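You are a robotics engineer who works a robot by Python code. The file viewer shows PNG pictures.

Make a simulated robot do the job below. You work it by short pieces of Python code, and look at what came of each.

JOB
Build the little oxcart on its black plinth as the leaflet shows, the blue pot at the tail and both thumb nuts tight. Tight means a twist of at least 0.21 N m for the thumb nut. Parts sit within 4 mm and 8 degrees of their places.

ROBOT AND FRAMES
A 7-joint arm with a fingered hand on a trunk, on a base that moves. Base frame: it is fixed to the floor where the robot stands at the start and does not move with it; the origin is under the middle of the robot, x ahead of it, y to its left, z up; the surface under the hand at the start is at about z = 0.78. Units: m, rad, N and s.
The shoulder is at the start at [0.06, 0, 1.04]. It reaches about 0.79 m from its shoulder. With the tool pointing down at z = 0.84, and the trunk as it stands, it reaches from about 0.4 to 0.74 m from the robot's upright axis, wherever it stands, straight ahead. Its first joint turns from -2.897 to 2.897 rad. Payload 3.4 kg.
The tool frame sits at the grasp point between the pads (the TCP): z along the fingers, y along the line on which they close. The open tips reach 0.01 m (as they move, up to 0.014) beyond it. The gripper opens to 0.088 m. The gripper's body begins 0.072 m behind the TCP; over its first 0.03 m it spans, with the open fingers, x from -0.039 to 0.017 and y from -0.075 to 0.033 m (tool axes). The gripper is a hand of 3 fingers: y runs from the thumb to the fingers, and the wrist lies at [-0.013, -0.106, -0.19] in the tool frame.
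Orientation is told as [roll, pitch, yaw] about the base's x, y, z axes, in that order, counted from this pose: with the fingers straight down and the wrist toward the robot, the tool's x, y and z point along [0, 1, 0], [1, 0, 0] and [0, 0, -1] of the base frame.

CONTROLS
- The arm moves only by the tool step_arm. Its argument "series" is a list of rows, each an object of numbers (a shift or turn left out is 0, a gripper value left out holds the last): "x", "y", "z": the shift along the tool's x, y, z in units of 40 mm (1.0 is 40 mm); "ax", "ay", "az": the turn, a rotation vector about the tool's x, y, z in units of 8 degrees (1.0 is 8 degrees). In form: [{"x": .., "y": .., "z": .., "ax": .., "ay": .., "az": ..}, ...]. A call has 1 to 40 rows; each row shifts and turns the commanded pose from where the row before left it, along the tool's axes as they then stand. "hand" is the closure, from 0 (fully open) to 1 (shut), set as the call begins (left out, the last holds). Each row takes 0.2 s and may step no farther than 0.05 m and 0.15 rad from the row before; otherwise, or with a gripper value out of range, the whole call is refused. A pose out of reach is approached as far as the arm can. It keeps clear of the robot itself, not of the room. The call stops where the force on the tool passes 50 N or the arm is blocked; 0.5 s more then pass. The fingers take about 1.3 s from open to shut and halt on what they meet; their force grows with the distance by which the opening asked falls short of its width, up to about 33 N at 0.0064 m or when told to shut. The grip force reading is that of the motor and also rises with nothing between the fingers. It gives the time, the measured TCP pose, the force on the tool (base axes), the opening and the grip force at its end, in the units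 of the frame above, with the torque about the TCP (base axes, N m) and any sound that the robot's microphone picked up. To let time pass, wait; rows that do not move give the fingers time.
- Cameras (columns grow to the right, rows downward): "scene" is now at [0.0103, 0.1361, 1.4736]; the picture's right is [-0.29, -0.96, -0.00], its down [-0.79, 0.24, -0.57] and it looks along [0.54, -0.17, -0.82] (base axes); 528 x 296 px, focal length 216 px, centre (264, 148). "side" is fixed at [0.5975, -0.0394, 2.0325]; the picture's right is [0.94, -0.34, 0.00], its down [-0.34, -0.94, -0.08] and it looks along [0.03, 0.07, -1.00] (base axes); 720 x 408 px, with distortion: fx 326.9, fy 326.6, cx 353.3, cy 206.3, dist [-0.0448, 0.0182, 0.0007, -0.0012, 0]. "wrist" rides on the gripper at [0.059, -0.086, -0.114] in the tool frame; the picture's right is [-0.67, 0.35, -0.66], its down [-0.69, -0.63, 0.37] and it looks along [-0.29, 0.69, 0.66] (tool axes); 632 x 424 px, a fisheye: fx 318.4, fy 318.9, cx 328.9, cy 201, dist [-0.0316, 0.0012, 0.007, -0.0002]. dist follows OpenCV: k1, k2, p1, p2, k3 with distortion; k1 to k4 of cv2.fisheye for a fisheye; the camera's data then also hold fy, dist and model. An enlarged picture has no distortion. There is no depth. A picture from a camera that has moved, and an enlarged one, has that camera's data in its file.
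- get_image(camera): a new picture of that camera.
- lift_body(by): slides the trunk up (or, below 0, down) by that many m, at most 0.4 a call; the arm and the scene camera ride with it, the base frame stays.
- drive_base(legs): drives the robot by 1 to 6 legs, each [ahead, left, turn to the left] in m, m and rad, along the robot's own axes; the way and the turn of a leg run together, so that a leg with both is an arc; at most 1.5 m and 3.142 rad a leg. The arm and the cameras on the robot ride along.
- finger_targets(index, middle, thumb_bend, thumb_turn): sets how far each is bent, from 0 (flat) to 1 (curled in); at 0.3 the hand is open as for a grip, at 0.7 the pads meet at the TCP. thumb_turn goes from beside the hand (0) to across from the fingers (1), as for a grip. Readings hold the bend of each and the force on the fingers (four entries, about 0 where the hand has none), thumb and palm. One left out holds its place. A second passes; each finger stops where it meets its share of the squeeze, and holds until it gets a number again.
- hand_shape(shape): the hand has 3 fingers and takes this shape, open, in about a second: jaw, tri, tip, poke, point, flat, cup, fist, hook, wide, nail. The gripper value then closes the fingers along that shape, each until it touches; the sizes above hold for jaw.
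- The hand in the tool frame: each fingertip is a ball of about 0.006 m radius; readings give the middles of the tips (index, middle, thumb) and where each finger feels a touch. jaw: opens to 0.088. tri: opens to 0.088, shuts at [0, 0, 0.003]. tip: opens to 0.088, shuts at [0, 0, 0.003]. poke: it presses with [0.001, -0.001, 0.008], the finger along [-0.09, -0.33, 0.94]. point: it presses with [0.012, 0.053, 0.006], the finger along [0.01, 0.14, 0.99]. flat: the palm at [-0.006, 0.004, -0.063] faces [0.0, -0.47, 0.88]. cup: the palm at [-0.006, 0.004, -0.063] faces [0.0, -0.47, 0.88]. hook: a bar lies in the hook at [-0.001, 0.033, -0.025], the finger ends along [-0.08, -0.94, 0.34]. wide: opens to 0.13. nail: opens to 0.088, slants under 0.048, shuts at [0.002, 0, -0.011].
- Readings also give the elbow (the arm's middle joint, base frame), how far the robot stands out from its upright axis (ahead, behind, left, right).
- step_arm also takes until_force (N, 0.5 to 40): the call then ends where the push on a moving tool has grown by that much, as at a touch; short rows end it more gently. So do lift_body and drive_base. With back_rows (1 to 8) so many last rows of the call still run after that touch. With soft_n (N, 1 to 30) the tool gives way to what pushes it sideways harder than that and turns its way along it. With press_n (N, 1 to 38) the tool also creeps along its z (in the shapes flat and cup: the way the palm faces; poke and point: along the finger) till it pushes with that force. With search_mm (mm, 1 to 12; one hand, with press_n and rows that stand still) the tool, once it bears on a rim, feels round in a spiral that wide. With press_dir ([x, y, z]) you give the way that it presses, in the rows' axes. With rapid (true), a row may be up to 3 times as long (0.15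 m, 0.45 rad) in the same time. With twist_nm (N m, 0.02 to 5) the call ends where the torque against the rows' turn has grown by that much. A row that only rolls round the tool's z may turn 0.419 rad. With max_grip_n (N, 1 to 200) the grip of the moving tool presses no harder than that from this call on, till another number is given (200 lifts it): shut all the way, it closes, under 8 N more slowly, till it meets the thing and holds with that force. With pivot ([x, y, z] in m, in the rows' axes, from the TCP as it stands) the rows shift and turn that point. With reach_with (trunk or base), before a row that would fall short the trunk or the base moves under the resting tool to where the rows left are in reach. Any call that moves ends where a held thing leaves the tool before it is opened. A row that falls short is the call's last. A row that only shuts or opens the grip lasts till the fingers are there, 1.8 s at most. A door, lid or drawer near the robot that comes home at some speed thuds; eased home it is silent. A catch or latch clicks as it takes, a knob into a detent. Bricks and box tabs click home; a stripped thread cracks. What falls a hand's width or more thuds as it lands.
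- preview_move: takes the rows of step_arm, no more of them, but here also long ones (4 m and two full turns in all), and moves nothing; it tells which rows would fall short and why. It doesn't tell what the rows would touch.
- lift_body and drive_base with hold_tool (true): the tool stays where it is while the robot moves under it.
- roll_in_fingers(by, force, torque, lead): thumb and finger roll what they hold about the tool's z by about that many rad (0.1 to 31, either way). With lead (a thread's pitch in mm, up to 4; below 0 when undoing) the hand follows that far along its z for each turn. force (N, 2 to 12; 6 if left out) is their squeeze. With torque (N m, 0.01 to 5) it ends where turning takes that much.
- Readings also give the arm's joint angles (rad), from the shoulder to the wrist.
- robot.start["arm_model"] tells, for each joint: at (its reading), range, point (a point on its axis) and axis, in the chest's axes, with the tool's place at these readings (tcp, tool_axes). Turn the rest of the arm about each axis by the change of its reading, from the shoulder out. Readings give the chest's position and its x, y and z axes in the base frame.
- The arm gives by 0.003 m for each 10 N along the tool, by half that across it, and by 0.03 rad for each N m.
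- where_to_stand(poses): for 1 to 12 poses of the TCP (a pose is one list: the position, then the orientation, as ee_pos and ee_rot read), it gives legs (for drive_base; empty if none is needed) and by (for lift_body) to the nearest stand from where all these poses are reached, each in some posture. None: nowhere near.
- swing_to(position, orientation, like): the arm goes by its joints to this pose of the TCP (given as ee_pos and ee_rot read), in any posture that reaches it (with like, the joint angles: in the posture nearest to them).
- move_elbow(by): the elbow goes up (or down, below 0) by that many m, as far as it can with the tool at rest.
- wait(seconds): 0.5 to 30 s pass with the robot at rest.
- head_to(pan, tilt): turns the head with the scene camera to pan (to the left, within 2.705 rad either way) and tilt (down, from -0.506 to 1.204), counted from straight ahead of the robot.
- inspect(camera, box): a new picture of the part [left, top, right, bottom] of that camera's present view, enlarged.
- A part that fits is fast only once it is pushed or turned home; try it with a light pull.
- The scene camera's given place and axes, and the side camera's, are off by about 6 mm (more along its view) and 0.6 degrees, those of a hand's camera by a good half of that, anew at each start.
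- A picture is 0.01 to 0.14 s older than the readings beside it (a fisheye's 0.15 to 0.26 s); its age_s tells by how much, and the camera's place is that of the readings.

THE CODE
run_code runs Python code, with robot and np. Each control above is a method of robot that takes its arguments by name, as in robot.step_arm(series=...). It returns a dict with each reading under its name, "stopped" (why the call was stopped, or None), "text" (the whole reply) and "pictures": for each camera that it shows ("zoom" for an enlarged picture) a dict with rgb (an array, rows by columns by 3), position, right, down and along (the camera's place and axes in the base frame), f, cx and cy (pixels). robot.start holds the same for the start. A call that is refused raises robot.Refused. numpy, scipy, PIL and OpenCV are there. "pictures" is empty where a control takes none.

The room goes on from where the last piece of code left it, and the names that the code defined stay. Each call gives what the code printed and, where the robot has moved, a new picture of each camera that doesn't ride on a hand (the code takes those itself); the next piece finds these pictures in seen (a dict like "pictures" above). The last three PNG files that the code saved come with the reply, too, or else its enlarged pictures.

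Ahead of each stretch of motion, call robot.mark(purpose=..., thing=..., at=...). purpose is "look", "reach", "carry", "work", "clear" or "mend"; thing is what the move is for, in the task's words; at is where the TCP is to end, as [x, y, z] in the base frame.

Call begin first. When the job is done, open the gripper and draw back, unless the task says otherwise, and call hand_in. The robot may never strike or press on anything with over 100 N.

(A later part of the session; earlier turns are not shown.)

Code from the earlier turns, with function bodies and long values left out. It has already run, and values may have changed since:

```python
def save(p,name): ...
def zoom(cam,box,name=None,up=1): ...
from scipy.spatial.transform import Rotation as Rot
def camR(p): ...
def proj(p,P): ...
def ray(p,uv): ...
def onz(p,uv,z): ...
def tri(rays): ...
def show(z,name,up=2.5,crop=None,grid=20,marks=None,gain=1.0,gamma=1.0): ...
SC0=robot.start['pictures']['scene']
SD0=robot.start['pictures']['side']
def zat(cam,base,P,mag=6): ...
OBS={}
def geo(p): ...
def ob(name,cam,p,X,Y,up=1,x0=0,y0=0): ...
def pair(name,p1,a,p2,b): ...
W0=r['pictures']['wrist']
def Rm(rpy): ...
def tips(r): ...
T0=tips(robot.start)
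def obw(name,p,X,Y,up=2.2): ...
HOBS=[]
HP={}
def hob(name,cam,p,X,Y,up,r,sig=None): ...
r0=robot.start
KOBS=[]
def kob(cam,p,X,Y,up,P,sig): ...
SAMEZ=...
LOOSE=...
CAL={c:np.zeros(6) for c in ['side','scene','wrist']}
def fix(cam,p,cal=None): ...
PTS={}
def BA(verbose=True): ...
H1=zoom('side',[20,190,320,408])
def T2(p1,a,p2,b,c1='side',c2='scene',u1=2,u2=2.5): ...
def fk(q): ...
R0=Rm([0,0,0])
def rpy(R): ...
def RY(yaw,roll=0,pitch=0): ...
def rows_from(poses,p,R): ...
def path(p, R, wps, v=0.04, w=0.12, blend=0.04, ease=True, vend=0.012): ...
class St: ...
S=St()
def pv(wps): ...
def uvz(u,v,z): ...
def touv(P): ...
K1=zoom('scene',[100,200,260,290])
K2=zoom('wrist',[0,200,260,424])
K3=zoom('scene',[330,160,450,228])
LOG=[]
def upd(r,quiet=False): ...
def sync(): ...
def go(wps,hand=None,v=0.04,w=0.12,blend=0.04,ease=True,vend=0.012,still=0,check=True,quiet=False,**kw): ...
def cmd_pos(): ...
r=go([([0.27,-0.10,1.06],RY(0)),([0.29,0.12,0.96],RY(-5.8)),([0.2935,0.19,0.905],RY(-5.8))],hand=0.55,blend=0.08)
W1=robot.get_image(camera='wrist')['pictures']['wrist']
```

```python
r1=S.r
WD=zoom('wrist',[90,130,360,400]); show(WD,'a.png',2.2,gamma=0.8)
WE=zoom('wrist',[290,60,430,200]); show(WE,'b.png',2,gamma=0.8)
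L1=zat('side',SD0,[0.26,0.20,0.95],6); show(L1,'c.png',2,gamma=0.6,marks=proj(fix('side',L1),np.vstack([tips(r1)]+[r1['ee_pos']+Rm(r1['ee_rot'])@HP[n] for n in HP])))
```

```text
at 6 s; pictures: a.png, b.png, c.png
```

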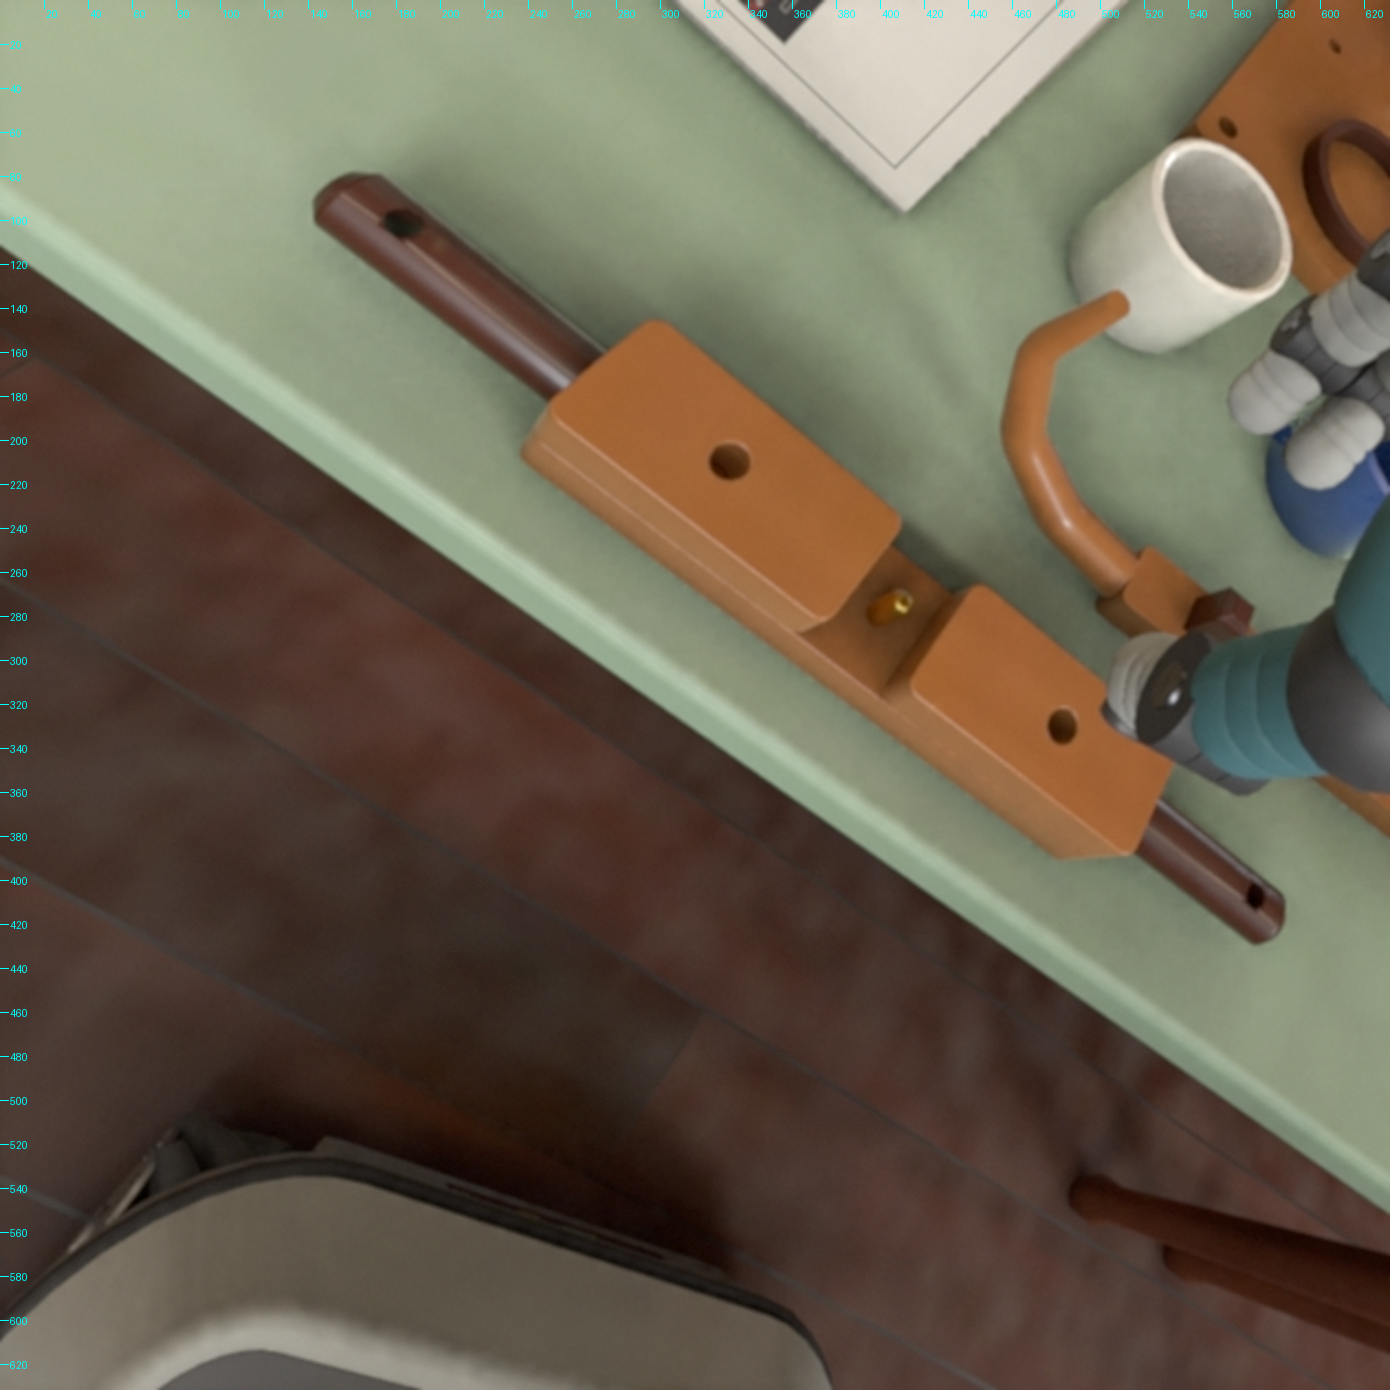

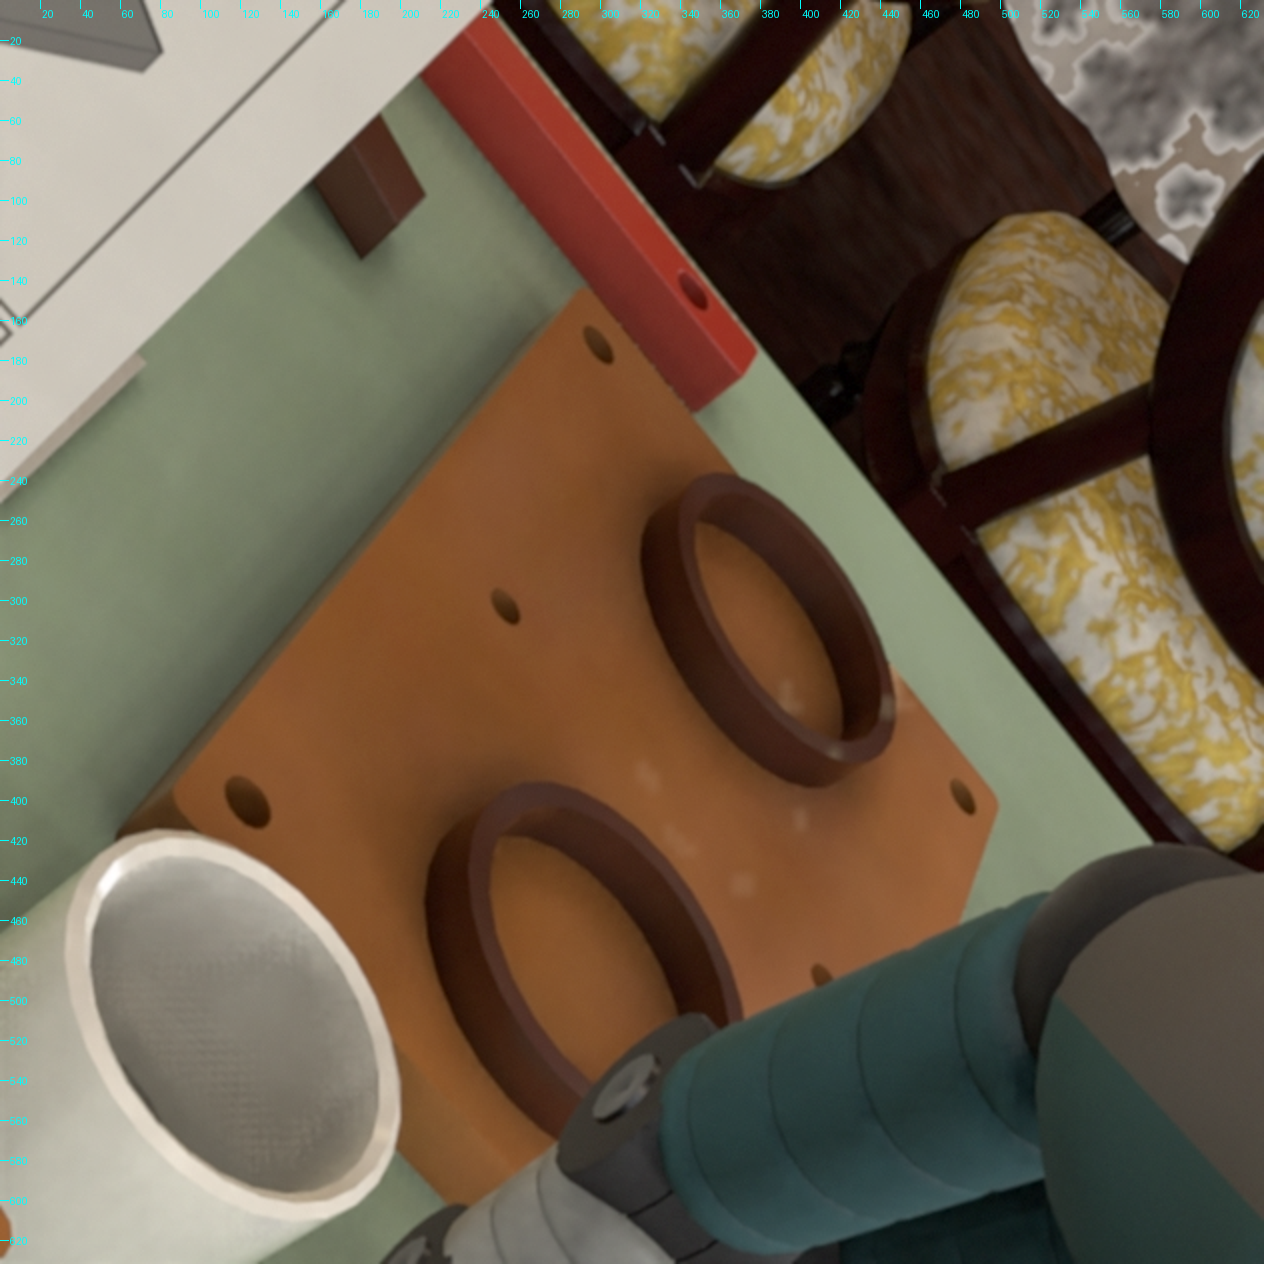

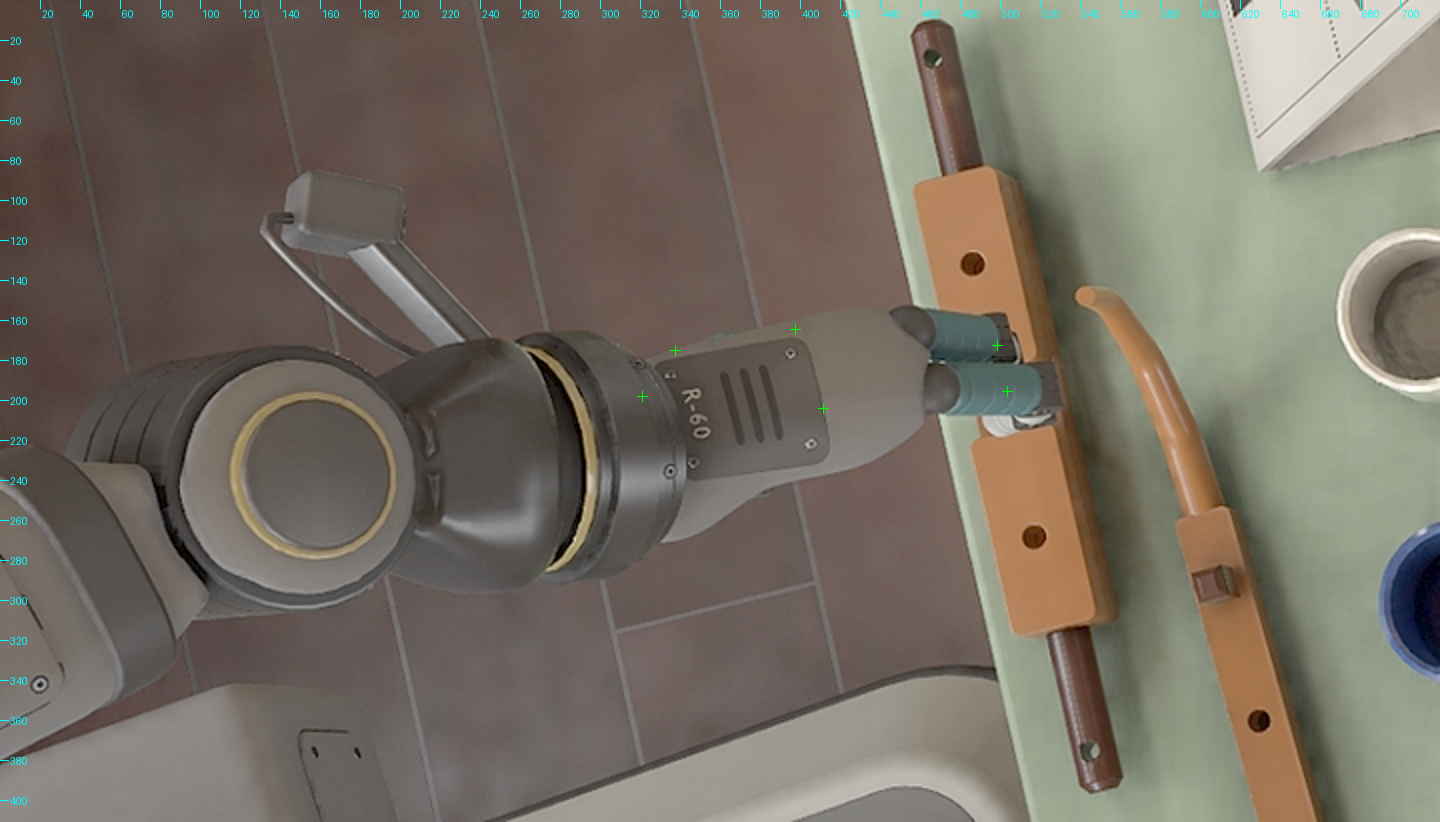

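```python
SC1=robot.get_image(camera='scene')['pictures']['scene']; print(geo(SC1))
print(geo(robot.get_image(camera='wrist')['pictures']['wrist'])['position'],geo(WD)['position'])
for rr,c in [(r0,[0.2506,-0.2923,1.1183]),(LOG[0],[0.1502,-0.2927,1.1182]),(r1,[0.2936,0.1899,0.9045])]:
    t,R,pts,ax=fk(np.array(rr['joint angles'])); print('fk',t+rr['chest position'],'ee',rr['ee_pos'],'cmd',c,np.degrees(rpy(R)), t)
M1=zat('scene',SC1,[0.55,-0.12,0.85],6); show(M1,'a.png',2.5,gamma=0.7,marks=proj(fix('scene',M1),[PTS[n] for n in PTS]))
M2=zat('scene',SC1,[0.45,-0.35,0.83],5); show(M2,'b.png',2.5,gamma=0.7,marks=proj(fix('scene',M2),[PTS[n] for n in PTS]))
M3=zat('scene',SC1,[0.29,0.20,0.90],6); show(M3,'c.png',2.5,gamma=0.7)
```

```text
{'position': array([-0.0895,  0.1373,  1.473 ]), 'right': array([-0.2922, -0.9564,  0.0007]), 'down': array([-0.7872,  0.2401, -0.5681]), 'along': array([ 0.5431, -0.1665, -0.823 ]), 'f': 215.5, 'cx': 264.0, 'cy': 148.0, 'age_s': 0.108}
[0.2155 0.2582 1.0181] [0.2155 0.2582 1.0181]
fk [ 0.2509 -0.293   1.1189] ee [0.2487, -0.2925, 1.1182] cmd [0.2506, -0.2923, 1.1183] [0.0185 0.0635 0.0217] [ 0.2519 -0.2923  0.0793]
fk [ 0.1498 -0.2927  1.1172] ee [0.1478, -0.2924, 1.1181] cmd [0.1502, -0.2927, 1.1182] [ 0.028  -0.0344 -0.0006] [ 0.2515 -0.2927  0.0786]
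fk [0.2938 0.1911 0.9063] ee [0.2934, 0.1934, 0.9052] cmd [0.2936, 0.1899, 0.9045] [-0.0208 -0.0028 -5.8653] [ 0.3951  0.1903 -0.1332]
at 6 s; pictures: a.png, b.png, c.png
```

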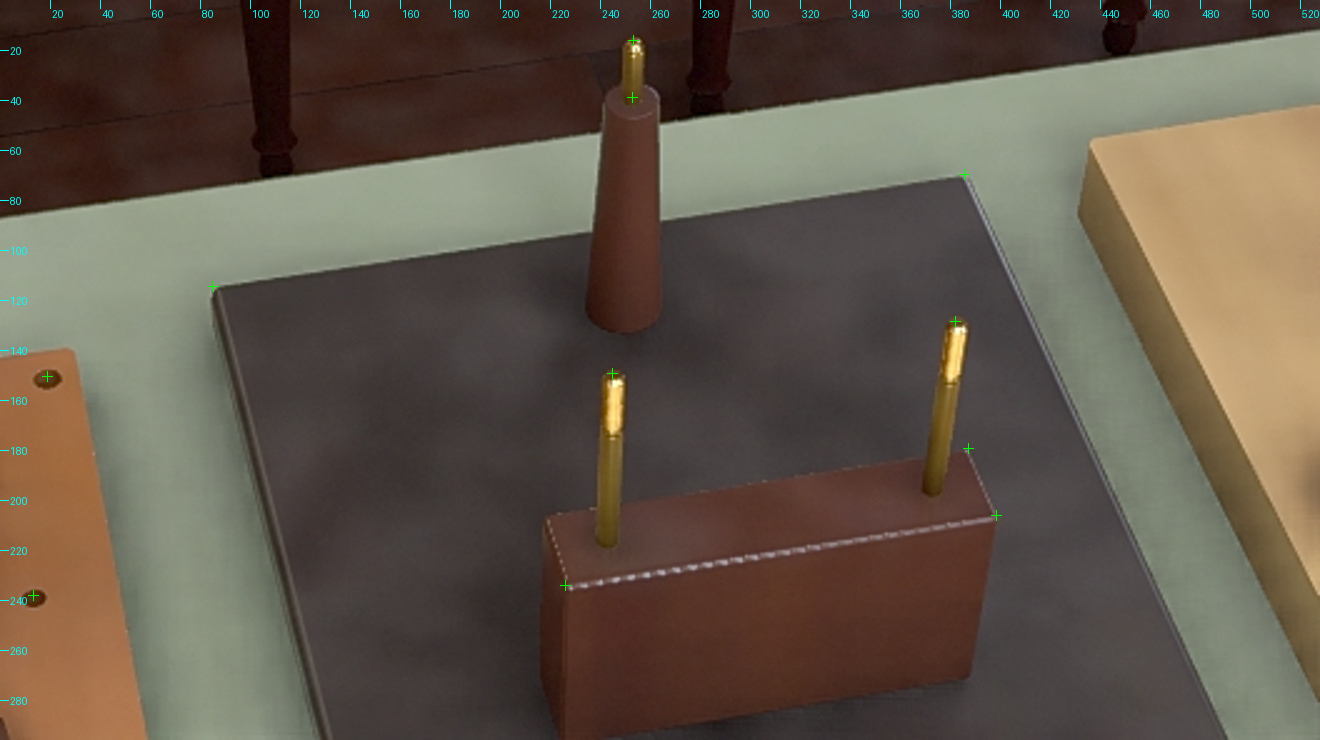

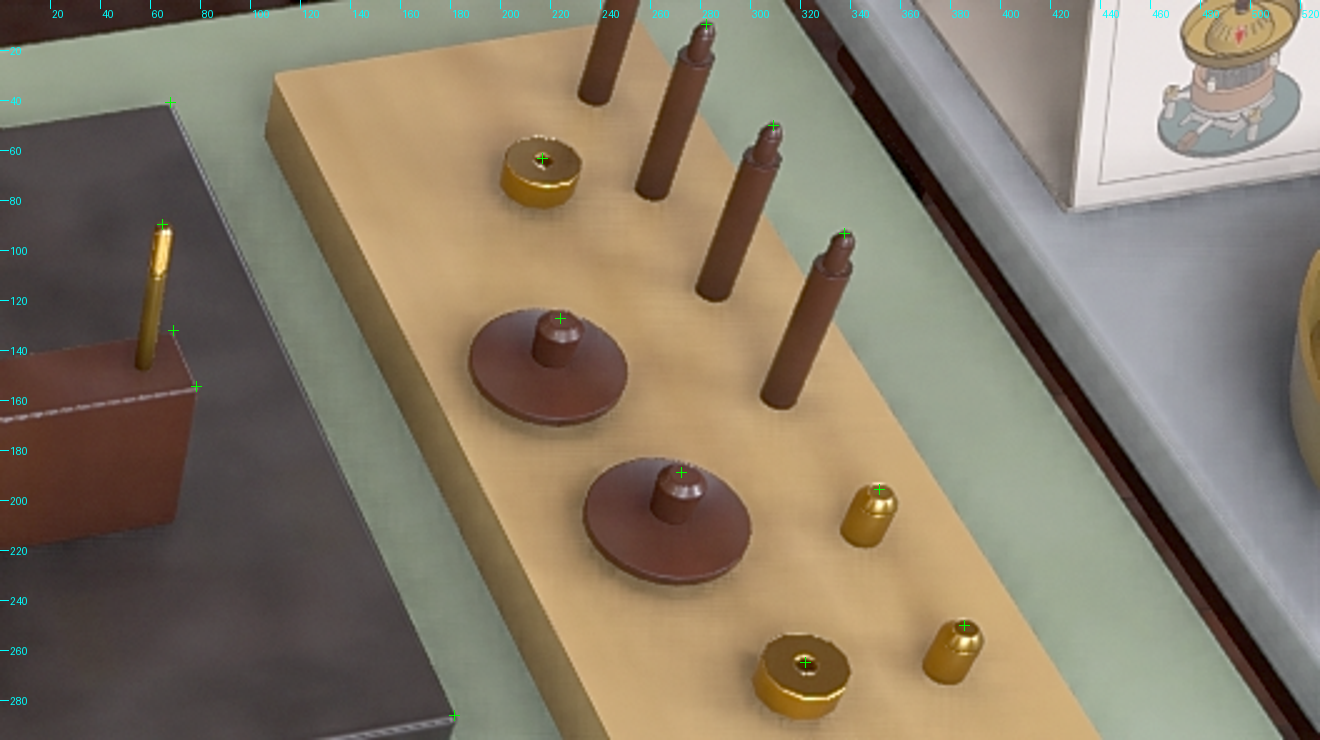

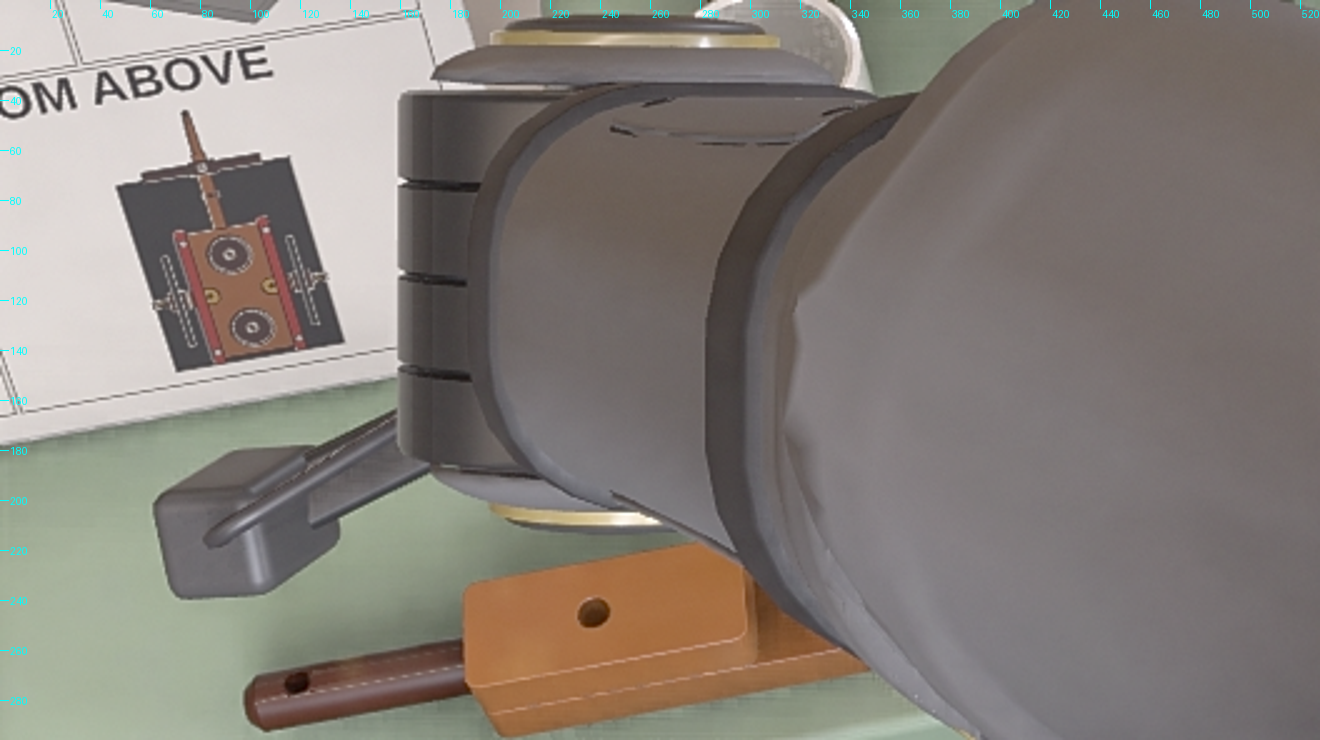

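```python
MNT_P=np.array([0.059,-0.086,-0.114]); MNT_R=R0.T@camR(W0)
STOPS=[(np.array([0.2506,-0.2923,1.1183]),RY(0)),(np.array([0.2936,0.1899,0.9045]),RY(-5.8))]
SCN=[(np.array(SC0['position']),camR(SC0)),(np.array(SC1['position']),camR(SC1))]
SDP=(np.array(SD0['position']),camR(SD0))
O2=[]  # name, cam, stop, scene stand, local dir, sigma
def ldir(p,uv): return camR(p).T@ray(p,uv)[1]
def add(name,cam,p,uv,stop,scn=0,sig=None):
    O2.append((name,cam,stop,scn,ldir(p,uv),sig or 0.0003*LOOSE.get(name,1)))
for n,v in OBS.items():
    for c,p,uv in v: add(n,c,p,uv,0,0,0.0003*LOOSE.get(n,1)*(1.5 if c=='wrist' else 1))
for n,c,p,uv,t,R,s in HOBS:
    if n!='screwW': add('T_'+n,c,p,uv,0,0,0.0004)
PRI={}
for (c,p,uv,P,s) in KOBS:
    i=int(np.argmin(np.linalg.norm(T0-P,axis=1))); add('T_open%d'%i,c,p,uv,0,0,0.001)
    PRI['T_open%d'%i]=(np.array(r0['fingertips'][i]),0.001)
X2={n:v.copy() for n,v in PTS.items()}
for n in ['screw1','screw2']: X2['T_'+n]=HP[n].copy()
for i in range(3): X2['T_open%d'%i]=np.array(r0['fingertips'][i])
DS={};DC={}
def pose_stop(k,DS_=None):
    p,R=STOPS[k]; e=(DS_ or DS).get(k,np.zeros(6))
    return p+e[3:],Rot.from_rotvec(e[:3]).as_matrix()@R
def pose_cam(cam,k,j,CAL_=None,DS_=None,DC_=None):
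    c=(CAL_ or CAL)[cam]
    if cam=='side': p,R=SDP
    elif cam=='scene':
        p,R=SCN[j]; e=(DC_ or DC).get(j,np.zeros(6)); p=p+e[3:]; R=Rot.from_rotvec(e[:3]).as_matrix()@R
    else:
        p,R=pose_stop(k,DS_); p=p+R@MNT_P; R=R@MNT_R
    return p+R@c[3:],R@Rot.from_rotvec(c[:3]).as_matrix()
def cam2(p):
    q=dict(p); o,R=pose_cam(p['cam'],p['stop'],p['scn']); q['position']=o; q['right'],q['down'],q['along']=R.T; return q
def world(n,k):
    if n.startswith('T_'):
        p,R=pose_stop(k); return p+R@X2[n]
    return X2[n]
DIST=[]; STSIG={}
def BA2(show_=(),free=None,stops=None,cal=True):
    cnt={}
    for o in O2: cnt.setdefault(o[0],[]).append(o)
    names=[n for n in cnt if len(cnt[n])>=2 or n in PRI]
    for n in names:
        if n not in X2:
            if n in PRI: X2[n]=np.nan_to_num(np.array(PRI[n][0],float)); continue
            rs=[]
            for _,c,k,j,dl,s in cnt[n]:
                o,R=pose_cam(c,k,j); dd=R@dl
                if n.startswith('T_'):
                    p,Rt=pose_stop(k); o=(o-p)@Rt; dd=dd@Rt
                rs.append((o,dd))
            X2[n]=tri(rs)[0]
    obs=[o for o in O2 if o[0] in names]; ix={n:i for i,n in enumerate(names)}
    ks=sorted({o[2] for o in obs if o[1]=='wrist' or o[0].startswith('T_')}); js=sorted({o[3] for o in obs if o[1]=='scene'})
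    cams=['side','scene','wrist']
    keys=sorted({(o[1],o[2] if o[1]=='wrist' else 0,o[3] if o[1]=='scene' else 0) for o in obs})
    ki=np.array([keys.index((o[1],o[2] if o[1]=='wrist' else 0,o[3] if o[1]=='scene' else 0)) for o in obs])
    pi=np.array([ix[o[0]] for o in obs]); isT=np.array([o[0].startswith('T_') for o in obs]); si=np.array([ks.index(o[2]) if o[2] in ks else 0 for o in obs])
    AB=[]
    for o in obs:
        a=np.cross(o[4],[0,1,0.]); a/=np.linalg.norm(a); AB.append([a,np.cross(o[4],a)])
    AB=np.array(AB); sig=np.array([o[5] for o in obs])
    prior=np.array([[.007,.007,.007,.005,.005,.012]]*2+[[.004,.004,.004,.003,.003,.006]])
    nk,nj=len(ks),len(js); n0=18+6*nk+6*nj
    ksig=np.array([STSIG.get(k,[.002]*3+[.0008]*3) for k in ks])
    SP=np.array([STOPS[k][0] for k in ks]); SR=np.array([STOPS[k][1] for k in ks]); CP=np.array([SCN[j][0] for j in js]); CR=np.array([SCN[j][1] for j in js])
    kc=np.array([cams.index(k[0]) for k in keys]); kk=np.array([0 if k[0]=='side' else (1+js.index(k[2]) if k[0]=='scene' else 1+nj+ks.index(k[1])) for k in keys])
    def unpack(x): return x[:18].reshape(3,6),x[18:18+6*nk].reshape(-1,6),x[18+6*nk:n0].reshape(-1,6),x[n0:].reshape(-1,3)
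    def gres(x):
        C,D,E,P=unpack(x)
        sp=SP+D[:,3:]; sr=Rot.from_rotvec(D[:,:3]).as_matrix()@SR
        bp=np.vstack([SDP[0],CP+E[:,3:],sp+sr@MNT_P])[kk]; br=np.concatenate([SDP[1][None],Rot.from_rotvec(E[:,:3]).as_matrix()@CR,sr@MNT_R])[kk]
        o=bp+np.einsum('nij,nj->ni',br,C[kc,3:]); R=br@Rot.from_rotvec(C[:,:3]).as_matrix()[kc]
        W=P[pi]; W=np.where(isT[:,None],sp[si]+np.einsum('nij,nj->ni',sr[si],W),W)
        q=np.einsum('ni,nij->nj',W-o[ki],R[ki]); return np.einsum('nki,ni->nk',AB,q)
    SZ=[[ix[n] for n in g if n in ix] for g in SAMEZ]
    pri=[(ix[n],np.nan_to_num(np.array(Pk,float)),np.where(np.isnan(np.array(Pk,float)),0,1/np.asarray(s))) for n,(Pk,s) in PRI.items() if n in ix]
    def res(x):
        C,D,E,P=unpack(x)
        e=[(gres(x)/sig[:,None]).ravel(),(C/prior).ravel(),(D/ksig).ravel(),(E/0.001).ravel()]
        for g in SZ:
            if len(g)>1: z=P[g,2]; e.append((z-z.mean())/0.0003)
        for i,Pk,w in pri: e.append((P[i]-Pk)*w)
        for a,b,L,s in DIST:
            if a in ix and b in ix: e.append([(np.linalg.norm(P[ix[a]]-P[ix[b]])-L)/s])
        return np.concatenate(e)
    x=np.r_[np.concatenate([CAL[c] for c in cams]),np.concatenate([DS.get(k,np.zeros(6)) for k in ks]),np.concatenate([DC.get(j,np.zeros(6)) for j in js]),np.array([X2[n] for n in names]).ravel()]
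    for it in range(4):
        f=res(x); J=np.array([(res(x+1e-6*e)-f)/1e-6 for e in np.eye(len(x))]).T
        w=1/np.sqrt(np.sqrt(1+(f/2.5)**2)); Jw=J*w[:,None]
        Hh=Jw.T@Jw+1e-3*np.eye(len(x)); dx=-np.linalg.solve(Hh,Jw.T@(f*w)); x=x+dx
        if abs(dx).max()<2e-5: break
    C,D,E,P=unpack(x); sd=np.sqrt(np.diag(np.linalg.inv(Hh)))
    for c,v in zip(cams,C): CAL[c]=v
    for k,v in zip(ks,D): DS[k]=v
    for j,v in zip(js,E): DC[j]=v
    for n,v in zip(names,P): X2[n]=v
    g=np.linalg.norm(gres(x),axis=1)*1000
    print('cal',{c:np.round(CAL[c]*1000,1) for c in cams}); print('stops',{k:np.round(DS[k]*1000,1) for k in ks[-3:]})
    for n in names:
        if show_ is True or n in show_: print(n,X2[n],np.round(g[pi==ix[n]],1),'sd',np.round(sd[n0+3*ix[n]:n0+3+3*ix[n]]*1000,1))
    bad=[(o[0],o[1],o[2],round(float(e),1)) for o,e in zip(obs,g) if e/1000>3*o[5]]
    if bad: print('bad',bad)
def tag(p,cam,k,j): p['cam']=cam; p['stop']=k; p['scn']=j; return p
def o_(p,up,sig=None,**pts):
    for n,xy in pts.items(): add(n,p['cam'],p,np.array(xy,float)/up,p['stop'],p['scn'],sig)
for p in (WD,WE,W1): tag(p,'wrist',1,1)
tag(L1,'side',1,1)
for p in (M1,M2,M3,SC1): tag(p,'scene',1,1)
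o_(WD,2.2,ax_hL=(729.5,461),ax_hR=(1062,726),ax_pin=(903,601),ax_lL=(402,223),ax_lR=(1255,895),leaf_NR=(906,213),white=(1223,221),pole_tip=(1118,300))
o_(WE,2,bed_NL=(248,802),bed_hL=(506,606),bed_FL=(598.5,344),bed_FR=(962.5,797),rail2_hR=(692.5,291),ringF=(787,617))
o_(W1,2.2,0.001,rail1_hR=(99,139),pole_hR=(933,815))
o_(L1,2,T_screw1=(790,353),T_screw2=(670,376))
o_(M1,2.5,bed_FR=(47.5,379),bed_hR=(34,598),studL_top=(613,376),studR_top=(956,323),post_top=(634,43),post_sh=(632,101),blk_NR=(996,517))
o_(M2,2.5,nutF=(542,160),nutN=(806,664),pinF=(879,491),pinN=(964,627))
o_(M3,2.5,ax_hL=(593.5,612),ax_lL=(297,683))
BA2(True)
for a,b in [('studL_top','studR_top'),('ax_hL','ax_hR'),('bed_hL','bed_hR'),('pole_hF','pole_hR'),('bed_NL','bed_FL'),('bed_NL','bed_NR'),('rail1_hL','rail1_hR'),('ringN','ringF')]:
    e=X2[a]-X2[b]; print(a,b,np.linalg.norm(e),np.degrees(np.arctan2(e[1],e[0])))
```

```text
cal {'side': array([-2.8, -2.4, -5.5, -0.8, -0.3,  5. ]), 'scene': array([ 3.2, -6.1, 11.3, -4.6, -1.6, -6.6]), 'wrist': array([ 1.8,  2.5,  2.3, -0.9, -2.5, -7.1])}
stops {0: array([ 0.4,  0.9, -0.2,  0.2, -0. , -0.2]), 1: array([-0.5, -1.8, -0.3, -0.2, -0.1,  0.2])}
studL_top [ 0.4899 -0.075   0.9196] [0.3 0.3 0.8 0.1] sd [1.1 1.1 1.2]
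studR_top [ 0.4812 -0.1643  0.9196] [0.1 0.2 0.3 0.1] sd [1.1 1.1 1.2]
post_top [ 0.6442 -0.1352  0.8953] [0.  0.4 0.8 0.2] sd [1.3 1.3 1.4]
post_sh [ 0.6437 -0.1353  0.8757] [0.  0.2 0.1] sd [1.3 1.2 1.3]
pl_FL [ 0.6946 -0.0166  0.7956] [0.5 0.6 0.5] sd [1.5 1.3 1.6]
pl_FR [ 0.6704 -0.2608  0.7967] [0.4 0.8 1.1] sd [1.5 1.4 1.6]
blk_NL [ 0.4779 -0.0597  0.8606] [0.7 0.7] sd [1.2 1.1 1.6]
blk_NR [ 0.467  -0.1774  0.8608] [0.2 0.2 0.9 0.1] sd [1.2 1.1 1.4]
blk_FR [ 0.493  -0.1803  0.8606] [0. 0.] sd [1.2 1.2 1.6]
ax_hL [0.3008 0.2454 0.8081] [0.3 0.1 0.  0.2] sd [1.1 1.2 1.3]
ax_hR [0.2916 0.1563 0.8082] [0.1 0.  0.2 0.1] sd [1.1 1.1 1.3]
ax_pin [0.2967 0.2007 0.8056] [0.1 0.3 0.3] sd [1.1 1.2 1.6]
ax_lL [0.3079 0.3149 0.8004] [0.3 0.2 0.1 0.2] sd [1.3 1.3 1.7]
ax_lR [0.2845 0.087  0.8012] [0.1 0.3 0.3 0. ] sd [1.1 1.1 1.4]
pole_hF [0.337  0.0784 0.7942] [0.1 0.  0.1] sd [1.  1.1 1.3]
pole_peg [0.3395 0.1231 0.8099] [0. 0.] sd [1.1 1.1 1.4]
pole_tip [0.3445 0.2107 0.868 ] [0.4 0.2 0.5] sd [1.3 1.2 1.7]
leaf_NR [0.3926 0.2477 0.7854] [0.2 0.5 1.2 0.5] sd [1.2 1.3 1.5]
bed_NL [0.5034 0.1816 0.7942] [0.  0.1 0.1 0.1] sd [1.2 1.2 1.3]
bed_NR [0.4902 0.0629 0.7942] [0. 0. 0.] sd [1.1 1.1 1.3]
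bed_FL [0.6856 0.1612 0.7941] [0.1 0.1 0.3 0.1] sd [1.4 1.3 1.4]
bed_FR [0.6723 0.0424 0.7942] [0.2 0.  0.5 0.2 0.1] sd [1.3 1.3 1.4]
bed_hL [0.5929 0.1565 0.7942] [0.  0.1 0.2 0.1] sd [1.3 1.3 1.4]
bed_hR [0.5829 0.0675 0.7942] [0.1 0.1 0.2 0.1] sd [1.2 1.2 1.3]
leafbase_FR [0.5829 0.2281 0.7825] [0.1 0.2 0.1] sd [1.3 1.3 1.5]
nutF [ 0.5695 -0.3617  0.8235] [0.1 0.1 0.5 0.2] sd [1.4 1.3 1.3]
lidF [ 0.4787 -0.3181  0.8391] [0.7 0.6 0.3] sd [1.2 1.2 1.3]
lidN [ 0.4022 -0.3221  0.8392] [0.2 0.2 0.1] sd [1.2 1.2 1.3]
pinF [ 0.3841 -0.3876  0.8284] [0.  0.2 0.3 0.1] sd [1.2 1.3 1.3]
stk1 [ 0.4485 -0.3933  0.881 ] [0.3 0.3 0.4] sd [1.3 1.4 1.3]
stk2 [ 0.5028 -0.3984  0.881 ] [0.3 0.3 0.8] sd [1.4 1.4 1.3]
stk3 [ 0.5574 -0.4032  0.8811] [0.3 0.3] sd [1.4 1.5 1.3]
stk4 [ 0.6118 -0.4083  0.8812] [0.6 0.8] sd [1.5 1.5 1.3]
nutN [ 0.3297 -0.3308  0.8235] [0.3 0.1 0.2 0.2] sd [1.2 1.2 1.3]
pinN [ 0.3246 -0.3822  0.8285] [0.  0.2 0.  0.2] sd [1.2 1.3 1.3]
pole_hR [ 0.3282 -0.0809  0.7942] [0.1 0.1 0.2 1.3] sd [1.  1.  1.3]
pl_NR [ 0.3612 -0.2315  0.7971] [0.1 0.1] sd [1.3 1.4 2.2]
rail2_hR [0.7354 0.1465 0.7938] [0.  0.  0.1 0.1] sd [1.5 1.4 1.4]
rail2_hL [0.7533 0.3291 0.7938] [0.2 0.1] sd [1.6 1.6 1.5]
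yoke_h [0.6808 0.2903 0.7924] [0.2 0.1] sd [1.5 1.5 1.6]
wheel1_hub [0.7191 0.4642 0.8614] [0.1 0.1] sd [1.7 1.9 2. ]
rail1_hL [0.3571 0.6308 0.7938] [0.1 0.1] sd [1.6 1.9 1.5]
rail1_hR [0.3389 0.4485 0.7939] [0.1 0.1 0.2] sd [1.4 1.5 1.5]
leaf_TR [0.5419 0.2329 1.0442] [0.6 0.5 0.7] sd [1.4 1.4 1.6]
leaf_NL [0.4347 0.6643 0.785 ] [0.6 0.6] sd [1.8 2.3 2.5]
white [0.4326 0.1801 0.8237] [0.2 0.4 0.3] sd [1.1 1.1 1.3]
blue [0.4149 0.0895 0.8238] [0.1 0.1] sd [1.1 1.1 1.3]
ringN [0.5267 0.1186 0.8032] [0.1 0.1] sd [1.2 1.2 1.4]
ringF [0.6492 0.105  0.8032] [0.1 0.4 0.4] sd [1.3 1.3 1.4]
T_screw1 [ 0.0043  0.0001 -0.0954] [0.  0.1 0. ] sd [0.8 0.8 1. ]
T_screw2 [ 0.0038 -0.0281 -0.1074] [0.2 0.1 0.1] sd [0.9 0.8 1. ]
T_open0 [0.0048 0.0494 0.0018] [0.8 0.2 0.7] sd [0.8 0.8 0.8]
T_open1 [-0.0093  0.0494  0.0026] [0.2 0.2] sd [0.8 0.8 0.8]
T_open2 [-0.0004 -0.0498  0.0013] [0.8 0.8 0.5] sd [0.8 0.8 0.8]
studL_top studR_top 0.08963953286775873 84.43624462199588
ax_hL ax_hR 0.08959819886919626 84.1313183721562
bed_hL bed_hR 0.08953211410178992 83.59100019344743
pole_hF pole_hR 0.1595212167690807 86.80818194217841
bed_NL bed_FL 0.18329777235861217 173.5899424820459
bed_NL bed_NR 0.11945521330532237 83.64537017675296
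rail1_hL rail1_hR 0.1832468759273442 84.27353380259684
ringN ringF 0.12331590255255605 173.66801175821905
at 6 s; pictures: none, as the robot has not moved
```

```python
DIST=[('studL_top','studR_top',0.09,0.0003),('ax_hL','ax_hR',0.09,0.0003),('pole_hF','pole_hR',0.16,0.0003),('bed_NL','bed_FL',0.184,0.0003),('bed_NL','bed_NR',0.12,0.0003),('rail1_hL','rail1_hR',0.184,0.0003)]
BA2(['ax_hL','ax_hR','studL_top','studR_top','post_sh','pole_hF','pole_hR','pole_tip','blk_NR','bed_hL','bed_hR'])
def totool(P,k):
    p,R=pose_stop(k); return (np.array(P)-p)@R
for nm,uv in dict(midPIP=(1058,390),idxPIP=(1012,335),idxDIP=(1025,345)).items():
    print(nm,[totool(onz(cam2(L1),np.array(uv)/2,z),1) for z in (0.915,0.93,0.945)])
print(tri([ray(cam2(WE),np.array([627,1088])/2),ray(cam2(L1),np.array([998,315])/2)]), totool(tri([ray(cam2(WE),np.array([627,1088])/2),ray(cam2(L1),np.array([998,315])/2)])[0],1))
c=(X2['ax_hL']+X2['ax_hR'])/2; print(c,(X2['pole_tip']-[c[0],c[1],0.79])@RY(-5.87))
```

```text
cal {'side': array([-2.4, -2. , -5.6, -0.3, -0.4,  2.2]), 'scene': array([ 3.2, -6.4, 11.3, -4.6, -1.4, -8.2]), 'wrist': array([ 2. ,  2.4,  2.3, -1. , -2.5, -7.6])}
stops {0: array([ 0.3,  0.7, -0.3,  0.1, -0.7,  0. ]), 1: array([-0.3, -1.6, -0.2, -0.2,  0.6, -0.1])}
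studL_top [ 0.4905 -0.0751  0.9192] [0.3 0.3 0.7 0.2] sd [1.1 1.1 1.2]
studR_top [ 0.4817 -0.1646  0.9192] [0.2 0.2 0.3 0.1] sd [1.1 1.1 1.2]
post_sh [ 0.6447 -0.1355  0.8753] [0.1 0.2 0.1] sd [1.1 1.2 1.2]
blk_NR [ 0.4675 -0.1777  0.8603] [0.2 0.2 0.9 0.1] sd [1.1 1.1 1.3]
ax_hL [0.3008 0.2463 0.8074] [0.3 0.  0.  0.2] sd [1.1 1.1 1.2]
ax_hR [0.2917 0.1568 0.8075] [0.1 0.  0.3 0.1] sd [1.1 1.  1.2]
pole_hF [0.3372 0.0788 0.7934] [0.1 0.  0.2] sd [1.  1.  1.2]
pole_tip [0.3446 0.2114 0.8676] [0.4 0.2 0.5] sd [1.3 1.2 1.6]
bed_hL [0.5938 0.1571 0.7935] [0.  0.1 0.2 0.1] sd [1.1 1.2 1.3]
bed_hR [0.5838 0.0679 0.7935] [0.1 0.1 0.2 0.1] sd [1.1 1.2 1.3]
pole_hR [ 0.3283 -0.081   0.7935] [0.1 0.1 0.2 1.3] sd [1.  1.  1.2]
midPIP [array([-0.0082,  0.0463, -0.0105]), array([-0.0108,  0.0501, -0.0255]), array([-0.0133,  0.0539, -0.0405])]
idxPIP [array([ 0.0107,  0.0369, -0.0105]), array([ 0.0079,  0.0408, -0.0255]), array([ 0.0051,  0.0447, -0.0405])]
idxDIP [array([ 0.0069,  0.0399, -0.0105]), array([ 0.0042,  0.0438, -0.0255]), array([ 0.0014,  0.0476, -0.0405])]
(array([0.333 , 0.1998, 0.9323]), [np.float64(0.0007515494883164853), np.float64(0.0007515494883164011)]) [ 0.0133  0.0384 -0.0277]
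[0.2963 0.2015 0.8074] [ 0.0148  0.0471 -0.0776]
at 6 s; pictures: none, as the robot has not moved
```

```python
def newstop():
    STOPS.append((S.p.copy(),S.R.copy())); S.k=len(STOPS)-1; return S.k
S.k=1; S.j=1
def pic(cam):
    return tag(robot.get_image(camera=cam)['pictures'][cam],cam,S.k,S.j)
BASEP={'side':tag(SD0,'side',0,0),'scene':SC1,'wrist':W1}
def zw(cam,P,mag=6,size=None):
    b=dict(BASEP[cam]); b['stop']=S.k; b['scn']=S.j
    uv=proj(cam2(b),P); H,W=b['rgb'].shape[:2]
    w=W/mag; h=H/mag
    if cam=='wrist': w=h=size or W/mag
    l=min(max(uv[0]-w/2,0),W-w); t=min(max(uv[1]-h/2,0),H-h)
    return tag(zoom(cam,[l,t,l+w,t+h]),cam,S.k,S.j)
UP={'side':2,'scene':2.5,'wrist':2}
def sh(p,name,marks=None,gamma=0.7,**kw):
    m=None if marks is None else proj(cam2(p),np.array(marks))
    return show(p,name,kw.pop('up',UP[p['cam']]),gamma=gamma,marks=m,**kw)
def grip(h=1.0,n=None,rows=1,**kw):
    if n is not None: kw['max_grip_n']=n
    return upd(robot.step_arm(series=[dict(x=0.)]*rows,hand=h,**kw))
Rg=RY(-5.85); c=(X2['ax_hL']+X2['ax_hR'])/2
g=np.array([c[0],c[1],0.7995])+Rg@np.array([0.048,0,0])
S.p=cmd_pos()
robot.mark(purpose='reach',thing='axle',at=g.tolist())
r=go([(g+[0,0,0.095],Rg),(g,Rg)],v=0.025,blend=0.02,vend=0.008)
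newstop()
a=zw('wrist',g,size=230); sh(a,'a.png',marks=[X2['ax_hL'],X2['ax_hR'],X2['ax_lL'],X2['pole_tip']])
b=zw('side',g); sh(b,'b.png')
```

```text
t 8.3 stop None pos [0.3017, 0.2494, 0.7993] rot [-0.1 -0.1 -5.7] F [0.2, -0.1, -0.3] T [-0.03, -0.03, 0.05] gap 0.0402 grip 0.0
  q [1.58, -0.744, 2.32, 2.107, -0.302, 0.148, 1.375] ff [0.0, 0.0, 0.0, 0.0, 0.1, 0.0] tips [[0.0052, 0.0261, 0.0028], [-0.0087, 0.0262, 0.0016], [-0.0007, -0.0268, 0.0016]] chest [-0.1013, 0.0011, 1.0395]
  > joints allow a turn about the tool's z of: [2.618, -6.283]
at 8 s; pictures: scene, side, a.png, b.png
```

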